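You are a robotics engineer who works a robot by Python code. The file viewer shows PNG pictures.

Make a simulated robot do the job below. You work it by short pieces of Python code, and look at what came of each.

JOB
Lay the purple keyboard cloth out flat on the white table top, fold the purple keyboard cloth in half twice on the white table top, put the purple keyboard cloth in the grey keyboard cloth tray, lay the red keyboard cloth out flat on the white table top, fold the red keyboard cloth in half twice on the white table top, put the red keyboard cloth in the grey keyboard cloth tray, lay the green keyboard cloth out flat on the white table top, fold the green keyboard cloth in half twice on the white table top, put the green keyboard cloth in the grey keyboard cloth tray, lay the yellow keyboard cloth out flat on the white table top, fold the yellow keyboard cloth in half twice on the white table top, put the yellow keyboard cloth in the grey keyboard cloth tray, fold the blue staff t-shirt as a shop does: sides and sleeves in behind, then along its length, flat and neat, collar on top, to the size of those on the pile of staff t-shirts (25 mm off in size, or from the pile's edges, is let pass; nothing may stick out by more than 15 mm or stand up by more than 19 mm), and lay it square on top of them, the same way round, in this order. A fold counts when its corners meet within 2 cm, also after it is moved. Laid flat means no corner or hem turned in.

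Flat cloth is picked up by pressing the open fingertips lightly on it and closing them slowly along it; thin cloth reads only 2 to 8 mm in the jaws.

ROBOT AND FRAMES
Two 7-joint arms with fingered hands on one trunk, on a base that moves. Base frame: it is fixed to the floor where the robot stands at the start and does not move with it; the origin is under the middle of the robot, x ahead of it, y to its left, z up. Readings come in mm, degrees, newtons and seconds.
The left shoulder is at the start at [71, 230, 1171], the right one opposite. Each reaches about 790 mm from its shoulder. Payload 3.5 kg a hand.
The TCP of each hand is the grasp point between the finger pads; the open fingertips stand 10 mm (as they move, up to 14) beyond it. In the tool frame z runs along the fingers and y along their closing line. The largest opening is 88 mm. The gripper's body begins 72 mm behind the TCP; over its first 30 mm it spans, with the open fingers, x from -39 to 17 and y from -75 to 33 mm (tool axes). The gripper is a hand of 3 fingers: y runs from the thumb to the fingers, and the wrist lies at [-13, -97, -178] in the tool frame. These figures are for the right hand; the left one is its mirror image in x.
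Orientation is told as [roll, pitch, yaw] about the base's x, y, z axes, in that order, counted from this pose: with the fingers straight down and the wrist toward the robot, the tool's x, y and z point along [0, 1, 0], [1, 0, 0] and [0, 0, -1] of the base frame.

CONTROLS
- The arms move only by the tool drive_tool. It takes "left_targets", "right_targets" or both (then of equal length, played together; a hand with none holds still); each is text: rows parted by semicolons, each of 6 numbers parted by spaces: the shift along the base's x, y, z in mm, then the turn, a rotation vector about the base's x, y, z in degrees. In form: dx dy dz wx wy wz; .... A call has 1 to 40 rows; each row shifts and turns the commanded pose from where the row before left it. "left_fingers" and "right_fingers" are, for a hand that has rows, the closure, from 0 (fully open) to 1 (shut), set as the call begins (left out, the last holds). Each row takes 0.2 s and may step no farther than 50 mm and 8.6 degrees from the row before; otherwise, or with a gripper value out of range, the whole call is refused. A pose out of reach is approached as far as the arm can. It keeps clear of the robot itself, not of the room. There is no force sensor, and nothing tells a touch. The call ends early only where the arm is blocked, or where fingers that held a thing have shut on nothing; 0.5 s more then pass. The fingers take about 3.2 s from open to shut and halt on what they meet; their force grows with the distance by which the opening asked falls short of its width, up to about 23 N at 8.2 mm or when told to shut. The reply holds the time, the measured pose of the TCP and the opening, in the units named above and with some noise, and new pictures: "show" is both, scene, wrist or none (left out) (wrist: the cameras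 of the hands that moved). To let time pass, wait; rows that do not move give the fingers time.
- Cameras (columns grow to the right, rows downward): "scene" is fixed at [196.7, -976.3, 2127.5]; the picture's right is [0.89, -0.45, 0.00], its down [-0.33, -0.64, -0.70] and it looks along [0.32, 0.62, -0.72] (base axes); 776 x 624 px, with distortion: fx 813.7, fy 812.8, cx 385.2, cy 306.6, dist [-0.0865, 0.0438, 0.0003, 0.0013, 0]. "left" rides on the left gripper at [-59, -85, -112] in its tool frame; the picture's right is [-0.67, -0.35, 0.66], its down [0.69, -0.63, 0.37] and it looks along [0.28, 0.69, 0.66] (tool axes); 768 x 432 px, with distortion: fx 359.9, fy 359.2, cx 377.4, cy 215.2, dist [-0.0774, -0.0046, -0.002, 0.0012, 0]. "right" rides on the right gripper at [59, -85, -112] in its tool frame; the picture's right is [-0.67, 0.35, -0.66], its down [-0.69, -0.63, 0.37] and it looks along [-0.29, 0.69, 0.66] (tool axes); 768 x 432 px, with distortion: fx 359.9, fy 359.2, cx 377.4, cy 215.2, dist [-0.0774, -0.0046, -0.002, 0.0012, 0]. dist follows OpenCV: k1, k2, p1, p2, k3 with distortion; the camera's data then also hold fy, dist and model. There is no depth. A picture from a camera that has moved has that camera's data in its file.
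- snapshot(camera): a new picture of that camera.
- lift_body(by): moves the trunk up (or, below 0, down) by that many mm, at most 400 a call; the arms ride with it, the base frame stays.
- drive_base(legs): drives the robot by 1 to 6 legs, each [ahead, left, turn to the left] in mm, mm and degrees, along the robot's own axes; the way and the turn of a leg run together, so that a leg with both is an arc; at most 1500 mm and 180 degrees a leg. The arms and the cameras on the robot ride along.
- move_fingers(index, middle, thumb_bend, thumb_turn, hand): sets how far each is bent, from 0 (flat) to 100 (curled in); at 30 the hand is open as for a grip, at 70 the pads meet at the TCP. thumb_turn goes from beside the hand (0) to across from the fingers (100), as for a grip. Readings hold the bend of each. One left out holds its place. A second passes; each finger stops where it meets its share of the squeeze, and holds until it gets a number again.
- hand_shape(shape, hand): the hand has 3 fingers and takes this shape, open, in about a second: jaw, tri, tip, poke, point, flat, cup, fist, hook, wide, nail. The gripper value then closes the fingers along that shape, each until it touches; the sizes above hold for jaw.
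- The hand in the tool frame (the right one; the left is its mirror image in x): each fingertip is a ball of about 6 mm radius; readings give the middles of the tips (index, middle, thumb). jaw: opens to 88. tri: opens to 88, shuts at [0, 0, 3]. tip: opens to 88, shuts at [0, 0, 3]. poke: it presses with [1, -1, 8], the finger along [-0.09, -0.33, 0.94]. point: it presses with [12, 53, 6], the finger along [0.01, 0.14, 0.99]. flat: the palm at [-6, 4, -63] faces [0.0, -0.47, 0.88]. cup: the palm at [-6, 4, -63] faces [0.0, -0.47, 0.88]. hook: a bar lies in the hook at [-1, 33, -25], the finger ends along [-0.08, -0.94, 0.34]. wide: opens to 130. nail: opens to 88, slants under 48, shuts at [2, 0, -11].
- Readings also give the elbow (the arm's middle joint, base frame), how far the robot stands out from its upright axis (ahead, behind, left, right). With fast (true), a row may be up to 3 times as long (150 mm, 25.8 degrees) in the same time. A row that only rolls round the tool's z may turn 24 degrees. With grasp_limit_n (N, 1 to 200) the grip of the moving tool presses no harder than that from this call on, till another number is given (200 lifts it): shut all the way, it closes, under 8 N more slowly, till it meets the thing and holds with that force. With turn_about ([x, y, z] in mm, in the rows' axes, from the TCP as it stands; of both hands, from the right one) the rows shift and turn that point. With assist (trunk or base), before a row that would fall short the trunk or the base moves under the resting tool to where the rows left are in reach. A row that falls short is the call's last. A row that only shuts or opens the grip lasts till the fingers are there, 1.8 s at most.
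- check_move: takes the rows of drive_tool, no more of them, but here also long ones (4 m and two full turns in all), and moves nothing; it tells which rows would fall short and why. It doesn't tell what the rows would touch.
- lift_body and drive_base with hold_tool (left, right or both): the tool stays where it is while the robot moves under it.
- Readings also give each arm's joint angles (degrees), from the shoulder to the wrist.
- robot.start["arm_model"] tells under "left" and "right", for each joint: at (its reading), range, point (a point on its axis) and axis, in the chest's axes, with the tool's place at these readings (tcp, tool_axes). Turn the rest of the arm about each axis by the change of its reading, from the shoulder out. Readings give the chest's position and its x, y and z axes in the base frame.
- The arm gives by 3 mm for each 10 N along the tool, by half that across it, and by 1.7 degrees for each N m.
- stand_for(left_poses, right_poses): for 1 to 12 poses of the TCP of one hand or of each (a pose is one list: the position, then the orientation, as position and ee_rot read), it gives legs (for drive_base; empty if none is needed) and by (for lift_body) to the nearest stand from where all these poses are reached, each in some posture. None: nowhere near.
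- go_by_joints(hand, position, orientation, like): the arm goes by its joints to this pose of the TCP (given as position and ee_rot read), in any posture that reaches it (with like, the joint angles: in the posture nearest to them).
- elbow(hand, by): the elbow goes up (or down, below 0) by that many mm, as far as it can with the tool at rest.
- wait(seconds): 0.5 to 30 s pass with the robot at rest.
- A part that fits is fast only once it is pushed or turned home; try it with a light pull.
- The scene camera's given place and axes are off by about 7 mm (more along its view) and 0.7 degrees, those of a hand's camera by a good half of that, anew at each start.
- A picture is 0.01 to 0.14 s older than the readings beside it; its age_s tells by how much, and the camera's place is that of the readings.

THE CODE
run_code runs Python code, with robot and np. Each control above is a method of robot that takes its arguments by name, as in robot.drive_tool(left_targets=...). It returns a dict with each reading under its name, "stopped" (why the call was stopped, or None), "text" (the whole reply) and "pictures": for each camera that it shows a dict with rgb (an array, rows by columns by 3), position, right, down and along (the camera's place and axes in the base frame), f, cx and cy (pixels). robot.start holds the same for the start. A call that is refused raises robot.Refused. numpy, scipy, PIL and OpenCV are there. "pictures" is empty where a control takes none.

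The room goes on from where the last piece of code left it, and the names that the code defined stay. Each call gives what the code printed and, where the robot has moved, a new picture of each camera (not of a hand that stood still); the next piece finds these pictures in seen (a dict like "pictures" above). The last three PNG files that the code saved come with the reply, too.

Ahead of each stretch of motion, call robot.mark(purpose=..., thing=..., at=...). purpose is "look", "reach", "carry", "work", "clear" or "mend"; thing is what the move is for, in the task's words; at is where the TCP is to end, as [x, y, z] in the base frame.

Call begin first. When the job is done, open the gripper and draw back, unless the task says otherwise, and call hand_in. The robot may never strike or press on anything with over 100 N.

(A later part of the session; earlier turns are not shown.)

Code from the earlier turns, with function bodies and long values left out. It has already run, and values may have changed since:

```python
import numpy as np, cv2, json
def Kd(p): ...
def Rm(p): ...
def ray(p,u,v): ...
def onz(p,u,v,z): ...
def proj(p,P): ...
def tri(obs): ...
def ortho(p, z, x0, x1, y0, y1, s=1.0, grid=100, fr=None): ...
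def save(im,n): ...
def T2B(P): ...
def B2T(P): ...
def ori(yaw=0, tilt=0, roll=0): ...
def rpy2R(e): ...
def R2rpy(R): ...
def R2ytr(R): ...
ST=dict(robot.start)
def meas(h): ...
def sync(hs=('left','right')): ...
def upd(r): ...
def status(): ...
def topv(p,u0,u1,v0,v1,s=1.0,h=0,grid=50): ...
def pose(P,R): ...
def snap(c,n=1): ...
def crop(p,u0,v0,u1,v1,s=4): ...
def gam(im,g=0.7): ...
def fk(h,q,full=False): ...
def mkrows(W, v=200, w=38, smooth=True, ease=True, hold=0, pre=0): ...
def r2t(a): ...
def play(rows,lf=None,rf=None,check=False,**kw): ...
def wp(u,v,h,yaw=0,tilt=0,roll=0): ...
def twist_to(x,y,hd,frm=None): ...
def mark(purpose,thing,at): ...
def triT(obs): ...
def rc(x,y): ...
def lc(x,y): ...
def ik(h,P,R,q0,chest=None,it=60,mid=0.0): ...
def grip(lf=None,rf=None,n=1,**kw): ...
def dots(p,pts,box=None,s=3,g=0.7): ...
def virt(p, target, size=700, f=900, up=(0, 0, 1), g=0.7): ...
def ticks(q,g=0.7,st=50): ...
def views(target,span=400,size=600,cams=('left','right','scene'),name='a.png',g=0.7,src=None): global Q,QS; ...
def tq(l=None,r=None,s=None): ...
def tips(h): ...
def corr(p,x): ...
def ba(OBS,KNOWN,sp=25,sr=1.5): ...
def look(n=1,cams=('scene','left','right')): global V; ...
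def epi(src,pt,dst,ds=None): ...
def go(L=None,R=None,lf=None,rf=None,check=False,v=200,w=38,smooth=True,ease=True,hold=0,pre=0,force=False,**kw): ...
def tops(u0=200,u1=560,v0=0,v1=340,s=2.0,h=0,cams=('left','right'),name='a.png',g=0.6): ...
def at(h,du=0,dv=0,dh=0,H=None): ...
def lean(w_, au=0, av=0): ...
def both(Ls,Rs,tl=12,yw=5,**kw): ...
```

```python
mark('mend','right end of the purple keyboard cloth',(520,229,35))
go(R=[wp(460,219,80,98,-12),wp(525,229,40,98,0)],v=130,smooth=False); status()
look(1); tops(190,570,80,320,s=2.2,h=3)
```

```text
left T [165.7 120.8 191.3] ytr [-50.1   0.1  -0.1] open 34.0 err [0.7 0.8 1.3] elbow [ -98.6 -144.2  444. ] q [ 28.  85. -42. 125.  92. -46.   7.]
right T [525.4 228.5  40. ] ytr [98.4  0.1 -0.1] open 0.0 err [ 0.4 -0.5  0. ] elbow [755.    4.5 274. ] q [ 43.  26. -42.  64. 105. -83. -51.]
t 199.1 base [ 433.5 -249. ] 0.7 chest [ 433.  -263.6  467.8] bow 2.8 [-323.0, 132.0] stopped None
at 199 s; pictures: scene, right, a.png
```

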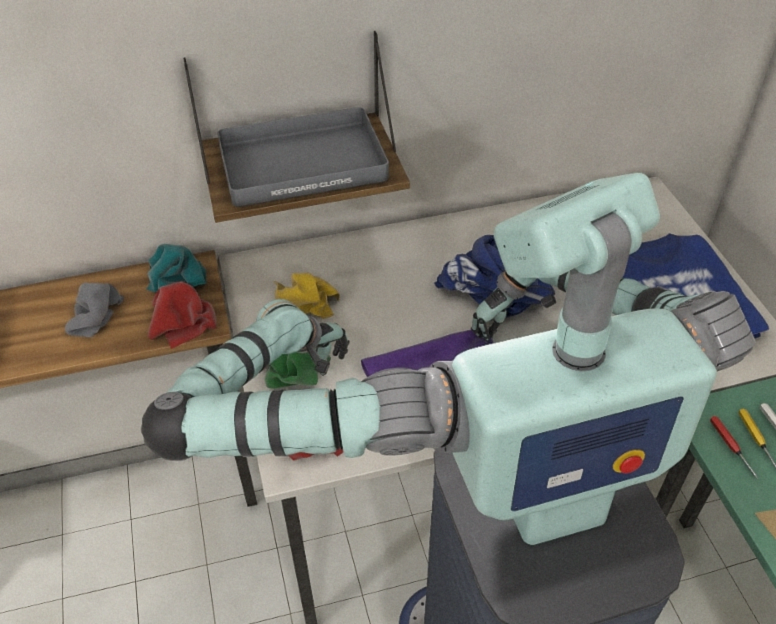

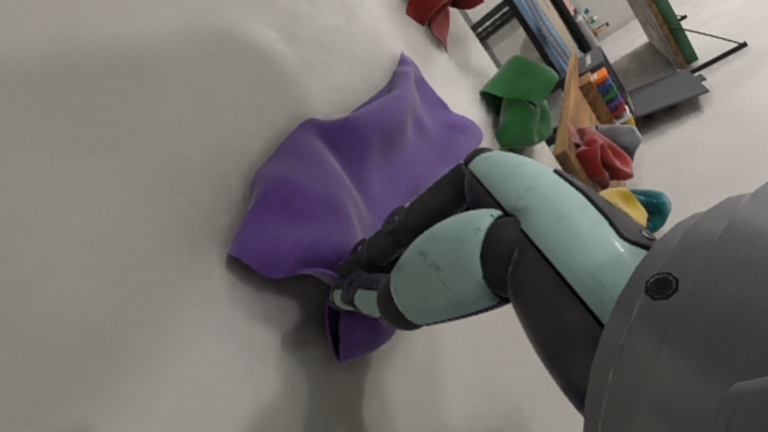

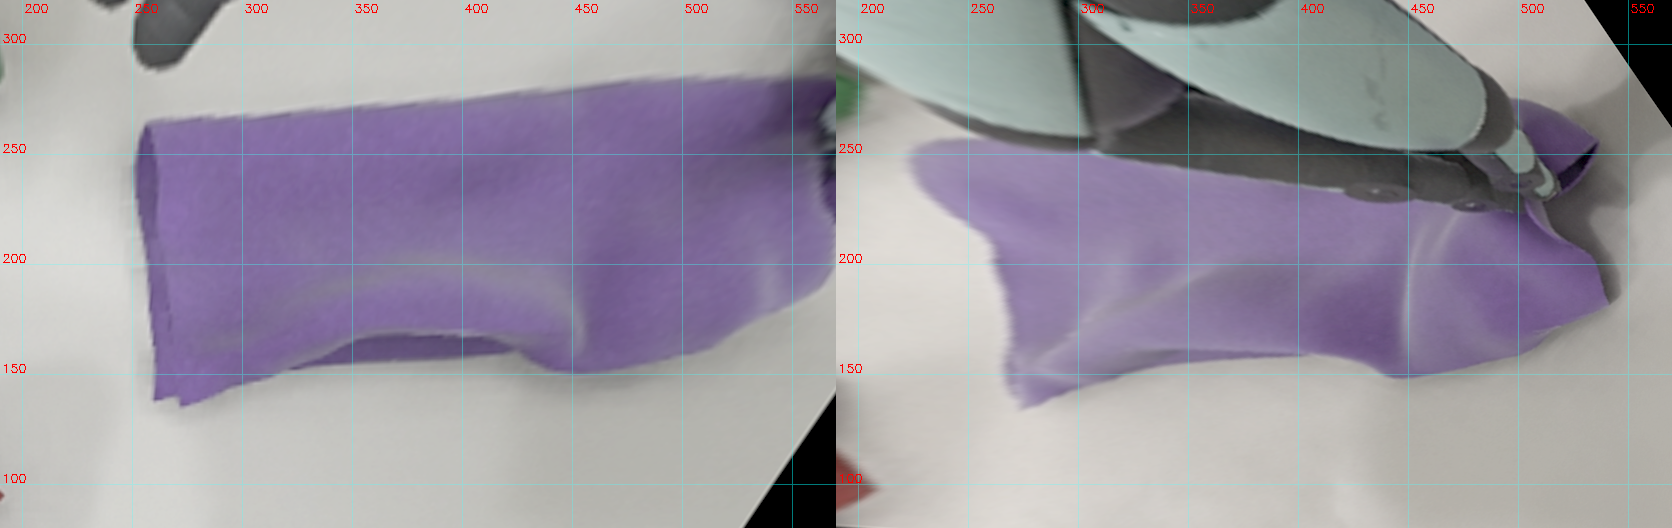

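```python
go(R=at('right',H=22),v=100); grip(rf=0.62)
mark('mend','left end of the purple keyboard cloth',(268,188,9))
go(L=[wp(230,165,110,-70,3),wp(267,188,40,-85,5),wp(268,188,9,-85,5)],R=[wp(535,225,70,90),wp(590,170,170,60),wp(610,150,200,50)],lf=0.66,v=150); print(tips('left'))
look(1); tops(200,340,110,290,s=4,h=2,cams=('left',),name='b.png')
grip(lf=1); print(tips('left'),ST['left_opening'])
go(L=wp(290,190,70,-85,0),v=100); status()
look(1); views((295,190,45),170,cams=('left','right'),size=700,g=0.5)
```

```text
[[290.8 184.6   9.8]
 [288.9 199.3  10.3]
 [248.7 186.4   8.4]]
[[268.3 183.3   9.7]
 [271.6 199.2   8.8]
 [270.6 190.5  11.2]] 0.0
left T [291.  190.3  70.7] ytr [-85.2  -0.   -0.4] open 0.0 err [1.  0.3 0.7] elbow [ 18.5 -24.7 316. ] q [ 43.  46. -56.  87. 107. -64. -36.]
right T [610.9 149.3 200.4] ytr [50.1  0.2  0.1] open 34.2 err [ 0.9 -0.7  0.4] elbow [912.9 -86.1 334.9] q [ 28.  60. -31. 125.  84. -76.  28.]
t 208.5 base [ 433.5 -249. ] 0.7 chest [ 434.  -263.4  467.2] bow 2.9 [-323.0, 132.0] stopped None
at 209 s; pictures: scene, right, left, b.png, a.png
```

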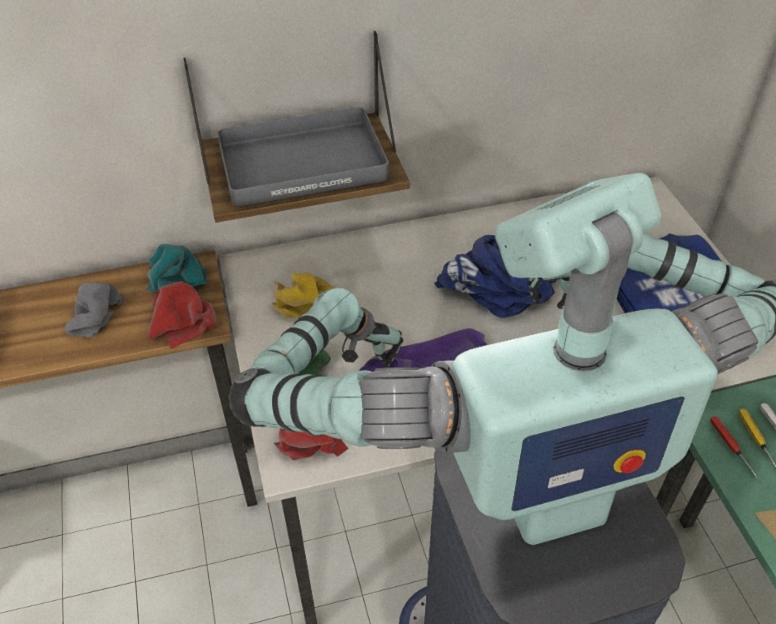

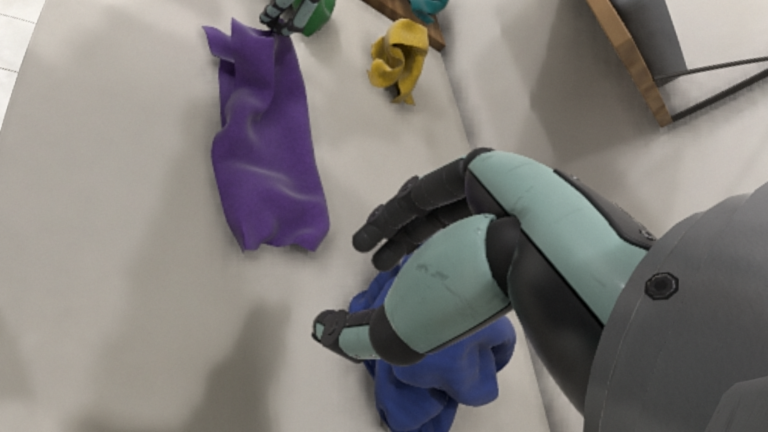

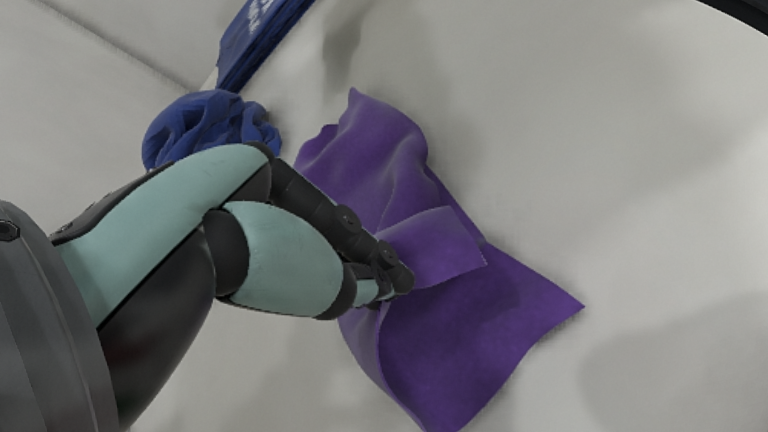

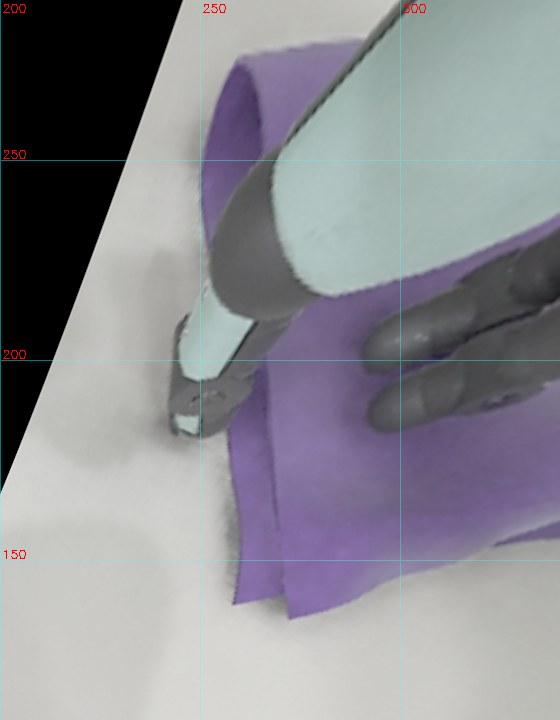

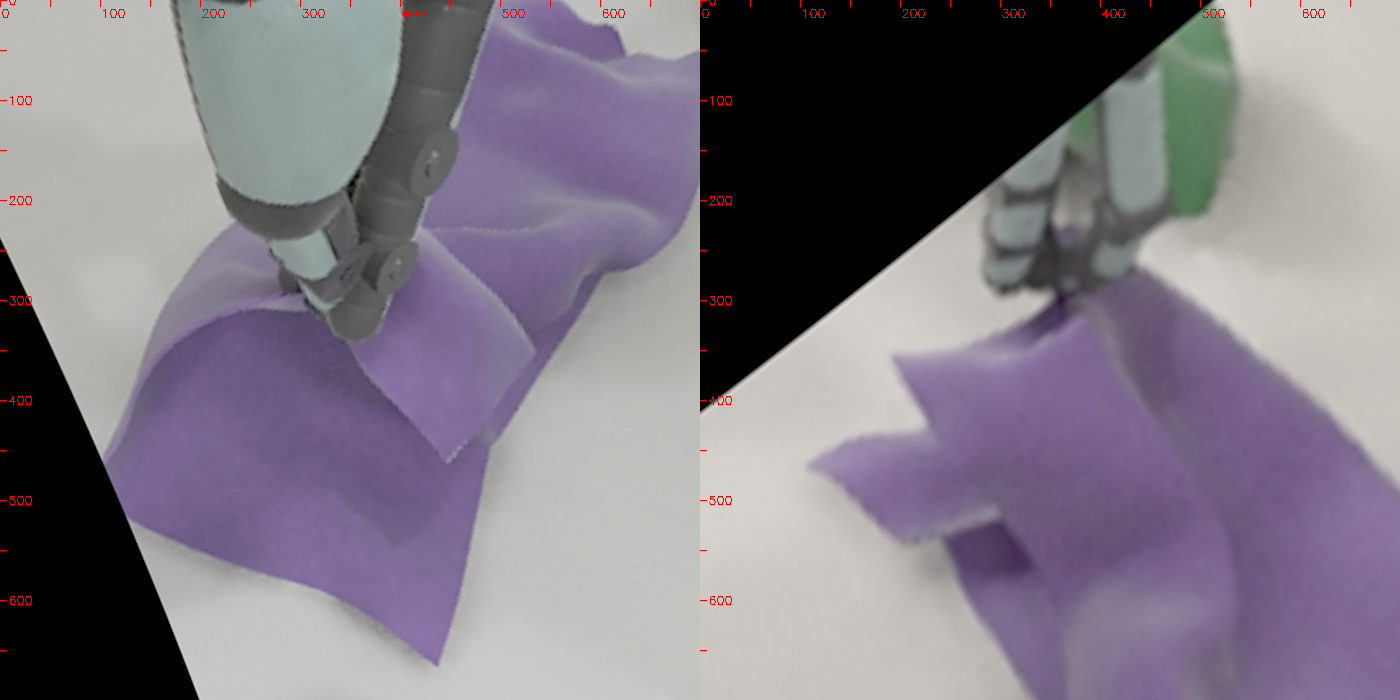

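```python
go(L=wp(265,188,20,-85,0),v=100); grip(lf=0.62)
go(L=[wp(262,182,55,-80),wp(250,140,120,-45)],R=[wp(590,150,170,47),wp(550,150,120,45)],v=150); status()
look(2); tops(200,580,80,320,s=2.2,h=3)
```

```text
left T [250.1 140.1 120.5] ytr [-45.2  -0.    0.1] open 32.5 err [0.1 0.1 0.5] elbow [-51.1 -97.5 339. ] q [ 30.  62. -49. 120.  65. -57.  31.]
right T [550.4 148.7 120. ] ytr [45.4  0.1 -0.1] open 34.2 err [ 0.4 -1.3  0. ] elbow [857.2 -83.5 268. ] q [ 26.  44. -41. 119.  62. -75.  34.]
t 212.7 base [ 433.5 -249. ] 0.7 chest [ 433.5 -264.2  467.2] bow 2.8 [-323.0, 132.0] stopped None
at 213 s; pictures: scene, right, left, a.png
```

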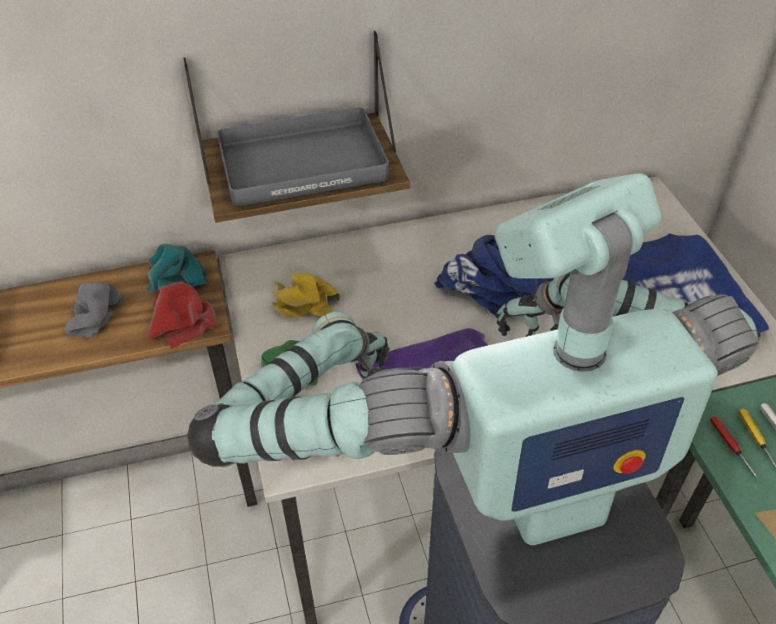

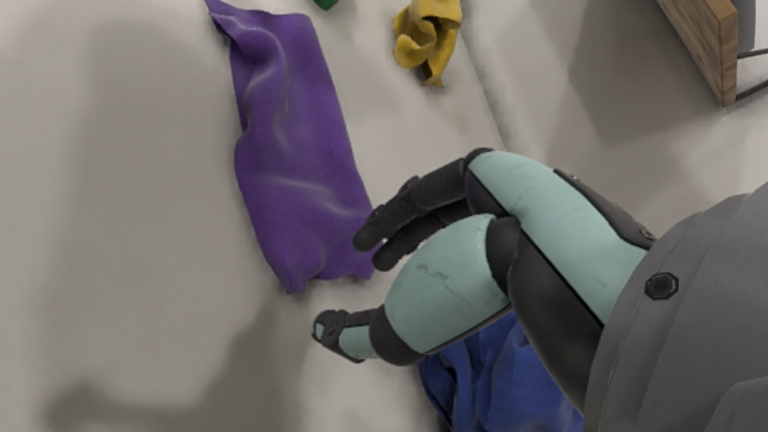

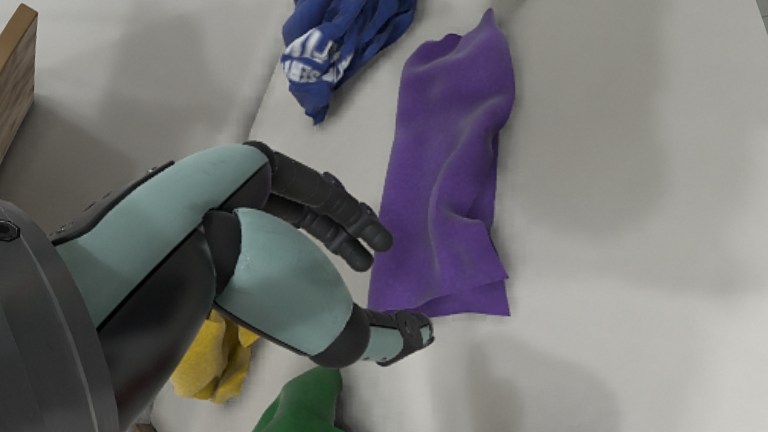

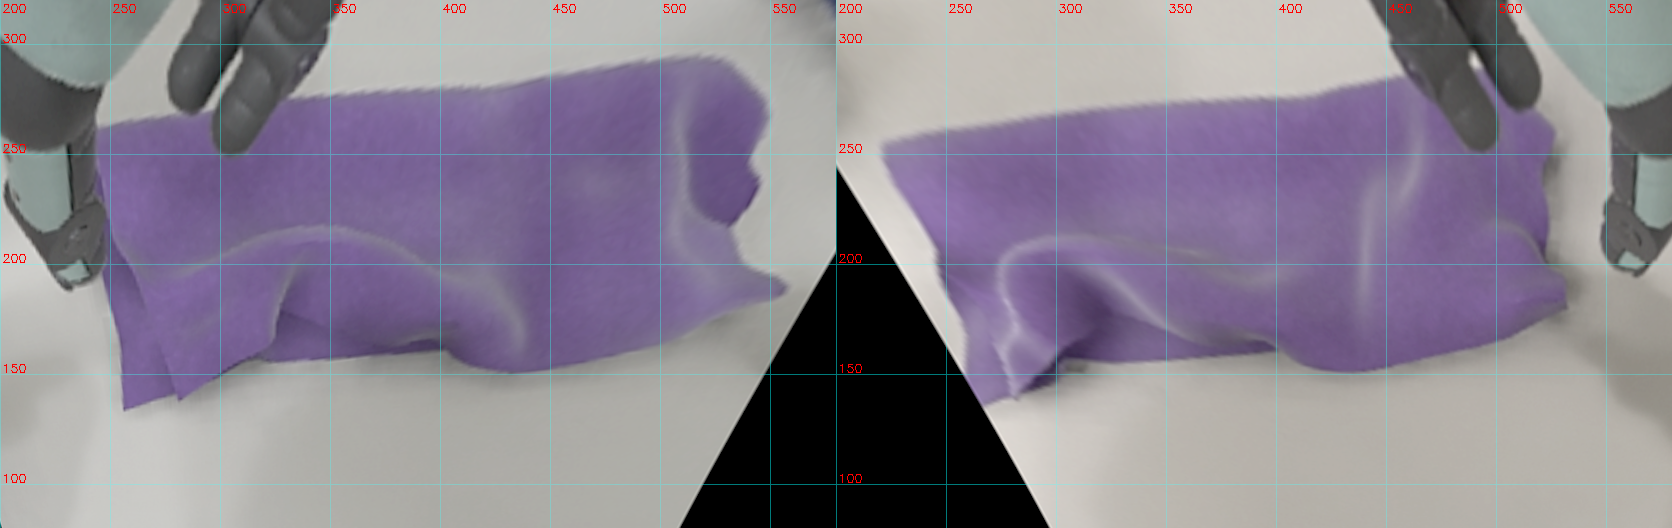

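```python
mark('mend','top corners of the purple keyboard cloth',(523,186,9))
go(L=[wp(282,146,45,-25,2),wp(285,147,9,-22,2)],R=[wp(526,183,45,53,2),wp(523,186,8.5,55,2)],lf=0.69,rf=0.69,v=120); print(tips('left'),tips('right'))
grip(lf=1,rf=1); print(tips('left'),tips('right'))
go(L=wp(275,165,75,-25),R=wp(527,185,75,45),v=120); status()
look(1); views((400,180,45),380,cams=('left','right'),size=800,g=0.5)
```

```text
[[297.7 162.1   8.3]
 [283.3 168.6   8.1]
 [277.6 128.    7.9]] [[504.6 192.5   8.6]
 [512.1 204.2   7.6]
 [540.1 173.9   8.2]]
[[292.1 147.7   7.7]
 [276.3 151.    8.9]
 [283.3 141.    7.3]] [[523.4 179.3   8.1]
 [527.6 194.5   8.3]
 [526.9 183.3   8.5]]
left T [275.5 165.5  76. ] ytr [-25.   -0.3  -0.2] open 0.0 err [0.5 0.5 1. ] elbow [  0.3 -99.  270. ] q [ 25.  46. -47. 114.  46. -70.  55.]
right T [527.8 183.9  75.7] ytr [45.   0.3 -0.2] open 0.0 err [ 0.8 -1.1  0.7] elbow [819.8 -70.8 246. ] q [ 27.  36. -43. 105.  57. -69.  27.]
t 218.3 base [ 433.5 -249. ] 0.7 chest [ 433.6 -263.7  467.3] bow 2.9 [-323.0, 132.0] stopped None
at 219 s; pictures: scene, right, left, a.png
```

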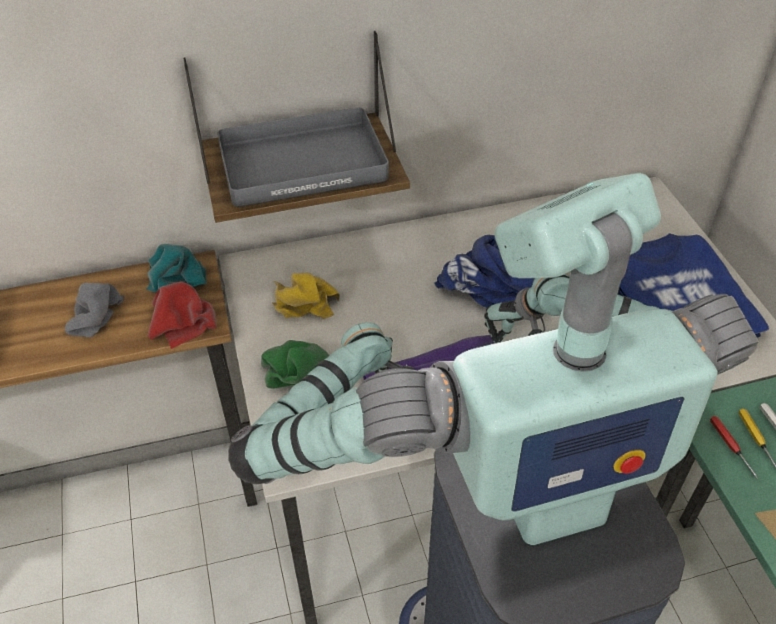

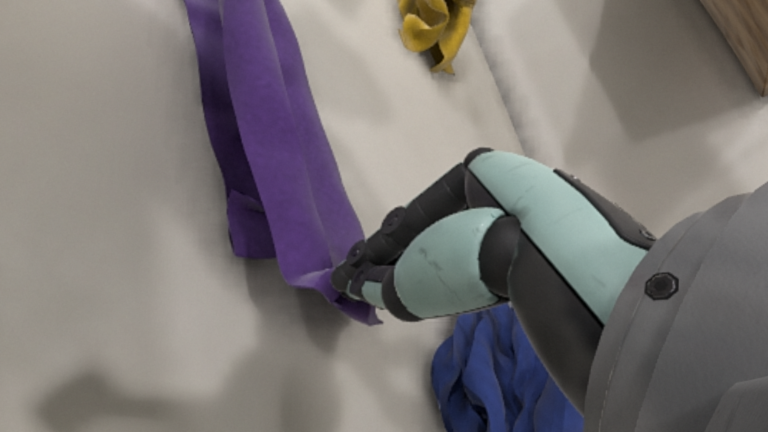

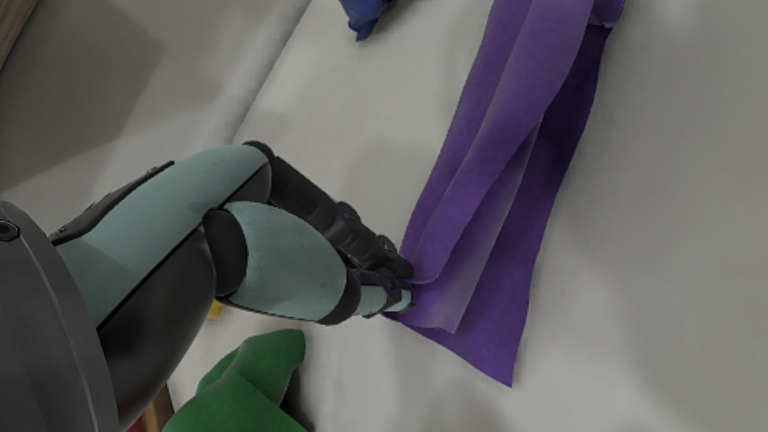

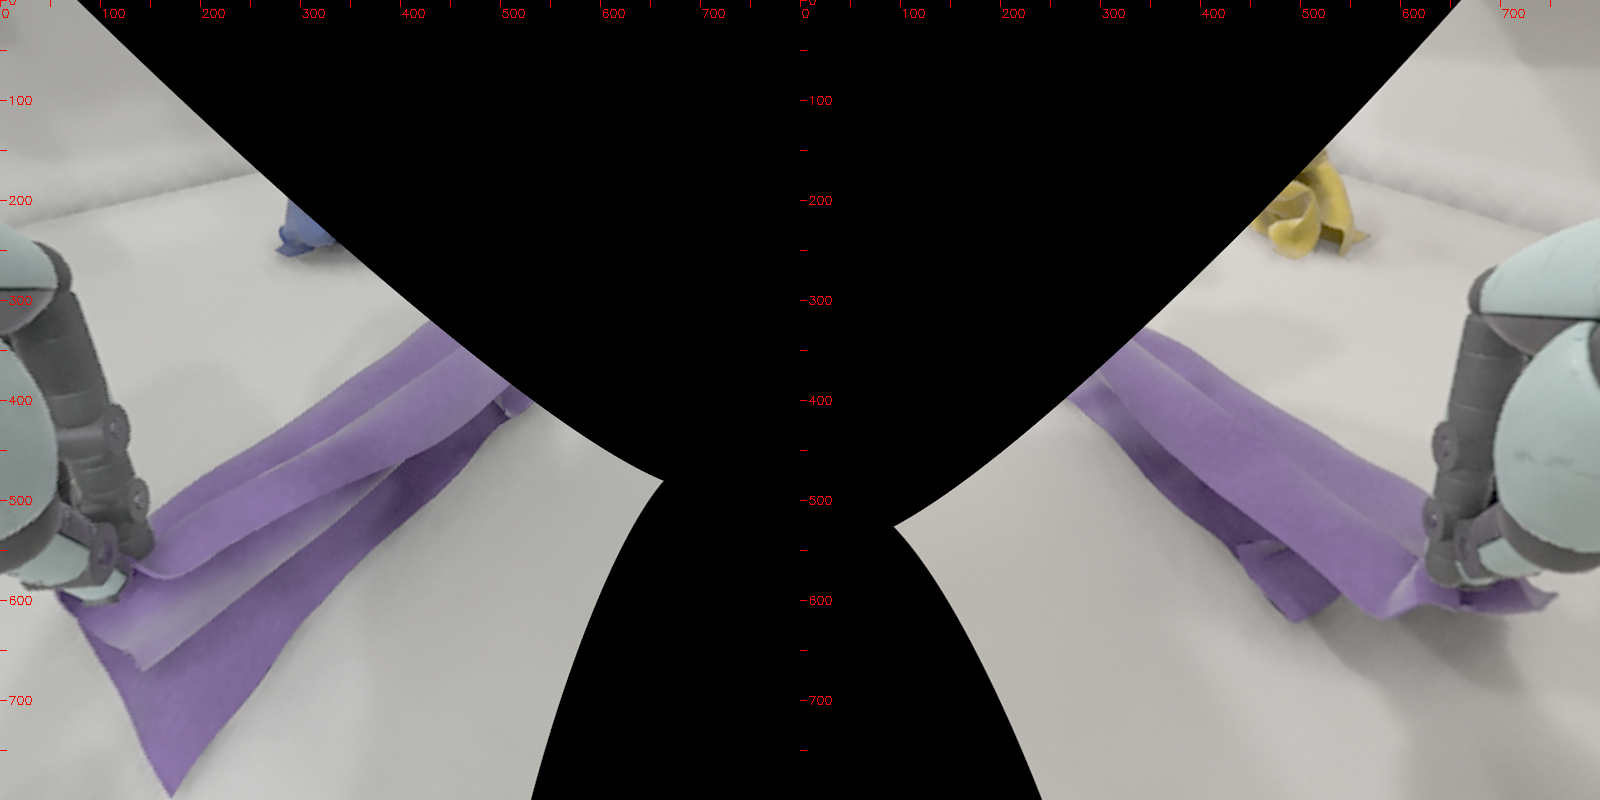

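```python
go(L=[wp(265,230,190,-30),wp(255,290,285,-30)],R=[wp(521,235,190,35),wp(515,290,285,30)],v=170,hold=2); status()
look(1); views((385,290,170),420,size=640,g=0.5)
```

```text
left T [255.4 290.5 286. ] ytr [-30.1  -0.2  -0.3] open 0.0 err [0.4 0.5 1. ] elbow [  4.4   8.1 396. ] q [ 57.  53. -40. 100.  88. -84.  44.]
right T [515.2 289.8 285.4] ytr [30.1  0.2 -0.3] open 0.0 err [ 0.2 -0.2  0.4] elbow [782.1  45.9 351. ] q [ 57.  35. -35.  99.  78. -99.  55.]
t 221.3 base [ 433.5 -249. ] 0.7 chest [ 433.5 -262.6  467.7] bow 2.9 [-323.0, 132.0] stopped None
at 222 s; pictures: scene, right, left, a.png
```

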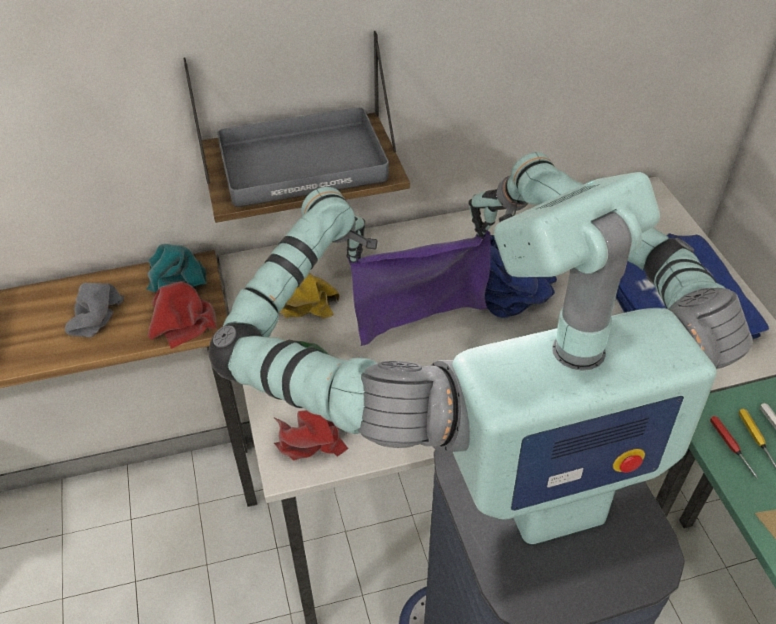

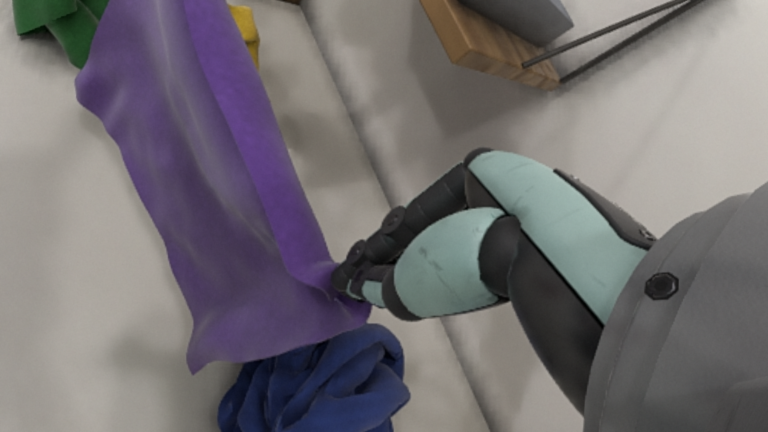

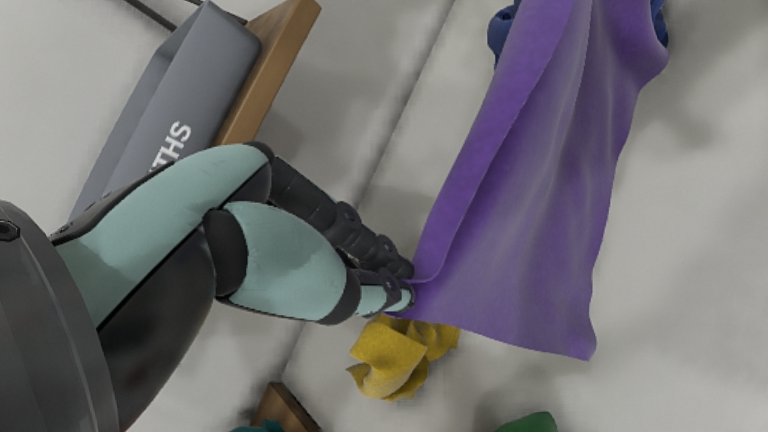

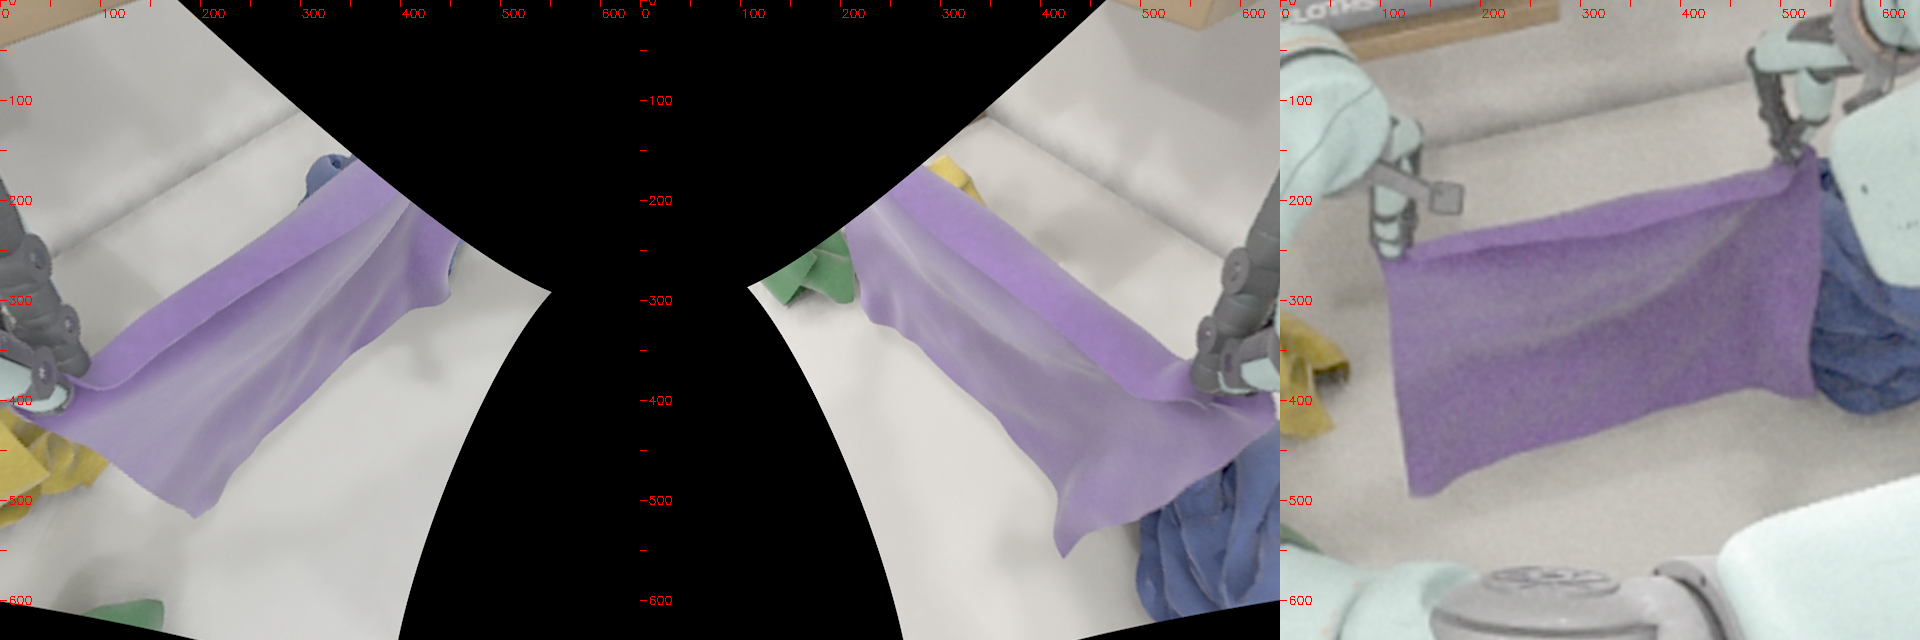

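```python
mark('work','purple keyboard cloth, first fold',(513,135,15))
pts=[(150,275),(75,258),(120,205),(200,145),(262,105)]
yl=[-40,-55,-50,-45,-45]
go(L=[wp(252,v_,h_,y) for (v_,h_),y in zip(pts[:2],yl)],R=[wp(514,v_,h_,-y) for (v_,h_),y in zip(pts[:2],yl)],v=160,hold=2)
go(L=[wp(252,v_,h_,y) for (v_,h_),y in zip(pts[2:],yl[2:])],R=[wp(514,v_,h_,-y) for (v_,h_),y in zip(pts[2:],yl[2:])],v=140); status()
look(1); tops(200,580,60,320,s=2.2,h=2)
```

```text
left T [253.  262.5 105.8] ytr [-45.3  -0.   -0.4] open 0.0 err [1.  0.5 0.8] elbow [ 17.2 -38.3 302. ] q [ 38.  44. -41.  90.  78. -63.   8.]
right T [514.5 261.4 105.4] ytr [45.4 -0.1 -0.1] open 0.0 err [ 0.5 -0.6  0.4] elbow [777.4 -19.4 262. ] q [ 38.  29. -38.  90.  65. -73.  19.]
t 227.4 base [ 433.5 -249. ] 0.7 chest [ 433.4 -262.8  467.7] bow 2.9 [-323.0, 132.0] stopped None
at 228 s; pictures: scene, right, left, a.png
```

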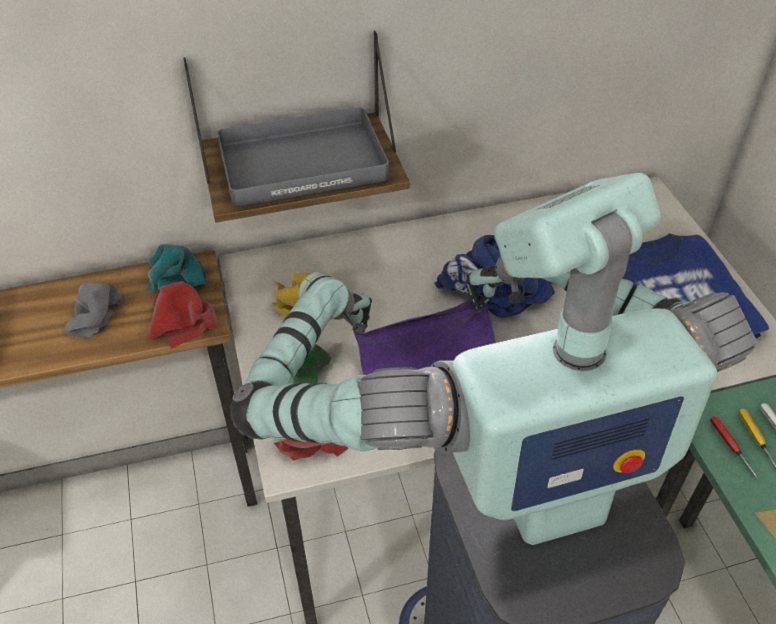

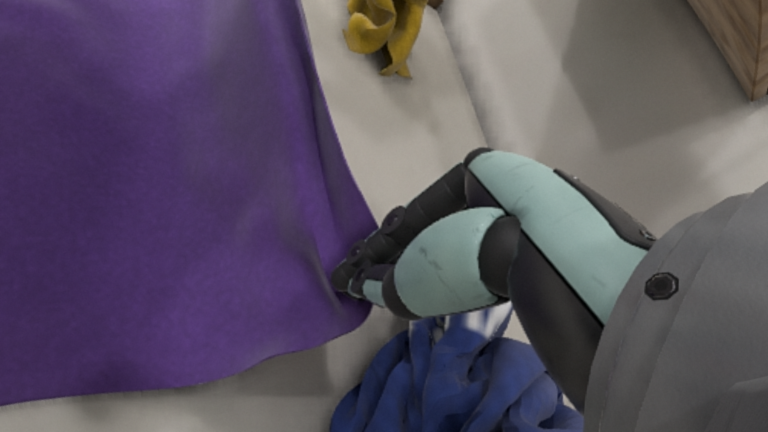

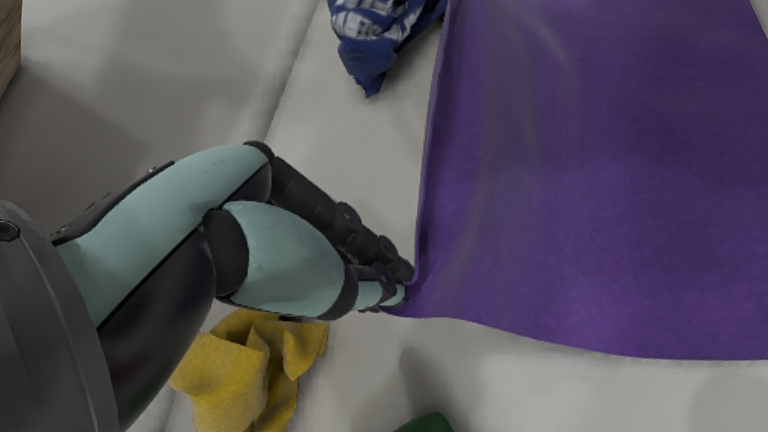

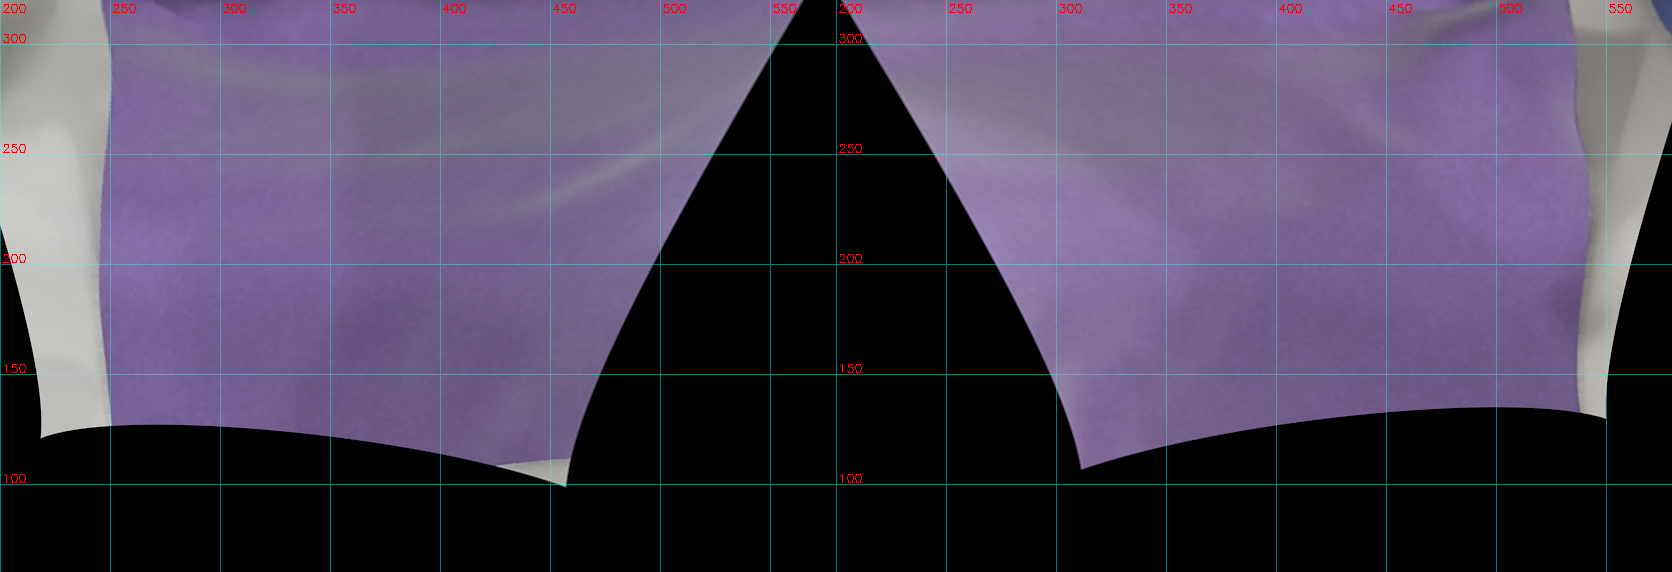

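```python
pts=[(240,110),(200,72),(165,42)]
go(L=[wp(257,v_-3,h_,-40) for (v_,h_) in pts],R=[wp(519,v_+2,h_,40) for (v_,h_) in pts],v=110,smooth=False); status()
look(1); tops(200,580,60,280,s=2.2,h=2)
```

```text
left T [257.5 162.6  42.1] ytr [-40.1  -0.1  -0.4] open 0.0 err [0.5 0.6 0.1] elbow [  -0.5 -119.6  260. ] q [ 20.  45. -42. 105.  57. -58.  22.]
right T [519.1 166.2  42.4] ytr [40.2  0.3 -0.3] open 0.0 err [ 0.1 -0.8  0.4] elbow [ 797.7 -102.   217. ] q [ 20.  30. -41. 104.  46. -69.  30.]
t 229.5 base [ 433.5 -249. ] 0.7 chest [ 433.4 -264.3  468. ] bow 2.8 [-323.0, 132.0] stopped None
at 230 s; pictures: scene, right, left, a.png
```

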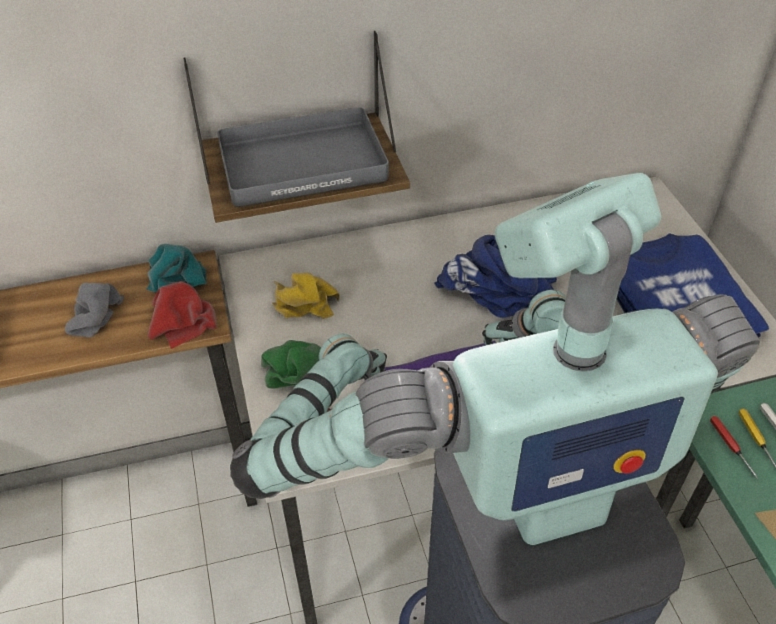

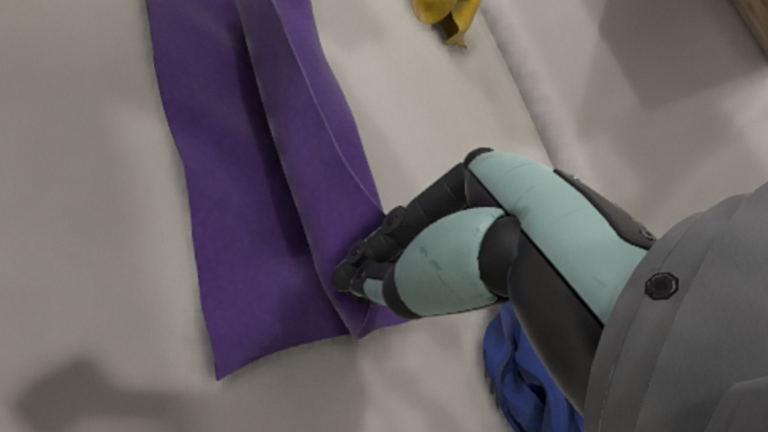

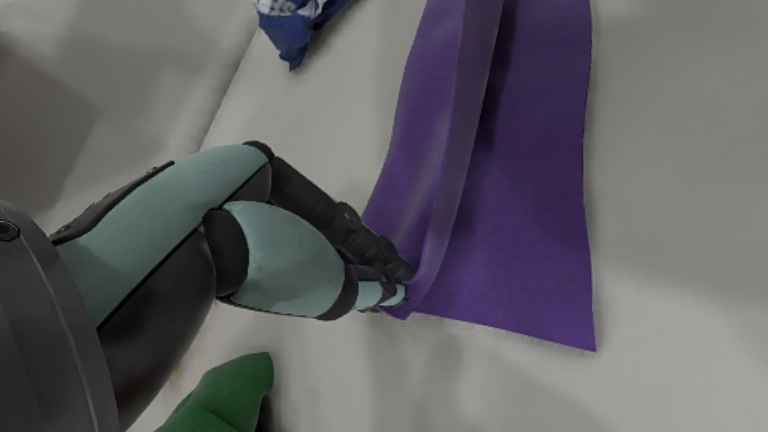

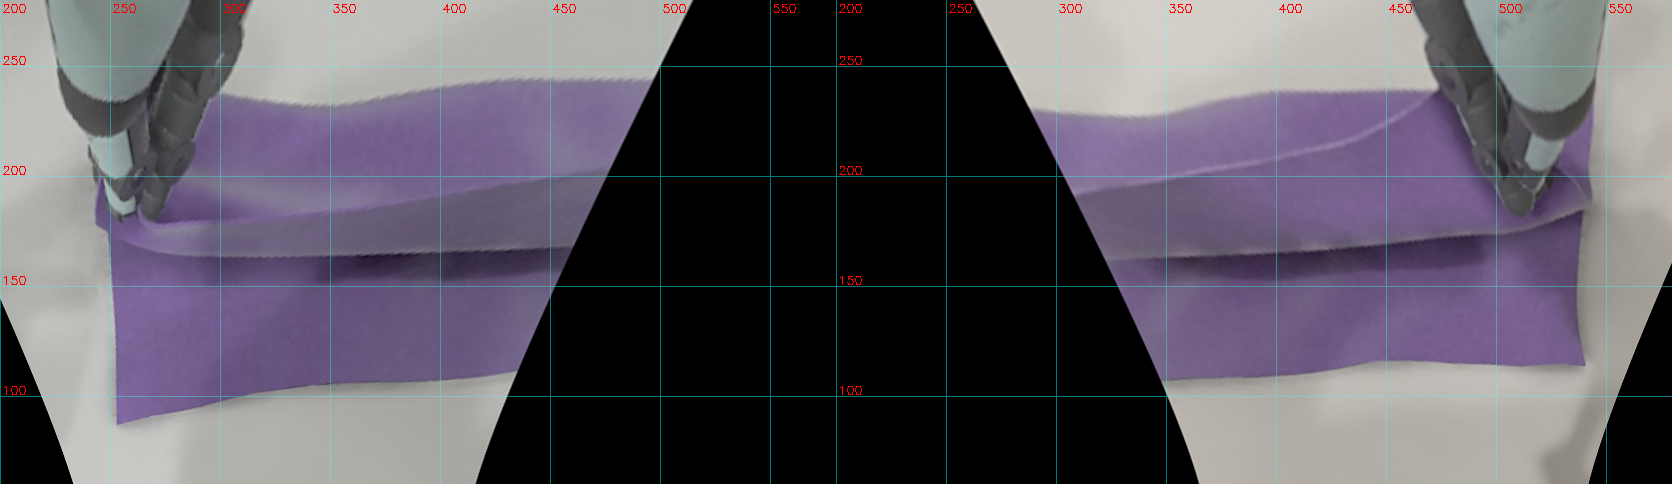

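```python
go(L=[lean(wp(263,132,28,-38),12),lean(wp(266,108,20,-35),20)],R=[lean(wp(522,152,32,40),12),lean(wp(525,134,22,40),20)],v=70,smooth=False)
look(1); views((265,110,15),130,cams=('left',),size=500); im1=ticks(Q['left']); views((520,135,15),130,cams=('right',),size=500); i0=np.hstack([im1,ticks(Q['right'])])
grip(lf=0.65,rf=0.65)
look(1); views((265,110,15),130,cams=('left',),size=500); im1=ticks(Q['left']); views((520,135,15),130,cams=('right',),size=500); save(np.vstack([i0,np.hstack([im1,ticks(Q['right'])])]),'a.png'); status()
```

```text
left T [266.  108.2  20.3] ytr [-37.   16.1  11.8] open 31.7 err [-0.   0.2  0.3] elbow [  30.  -246.1  213. ] q [ -5.  36. -35. 114.  13. -39.  22.]
right T [525.3 132.9  22.6] ytr [ 42.   15.1 -13.5] open 31.7 err [ 0.3 -1.1  0.6] elbow [ 799.5 -193.6  194. ] q [  4.  28. -42. 110.  10. -47.  25.]
t 233.0 base [ 433.5 -249. ] 0.7 chest [ 433.5 -265.5  468. ] bow 2.8 [-323.0, 132.0] stopped None
at 233 s; pictures: scene, right, left, a.png
```

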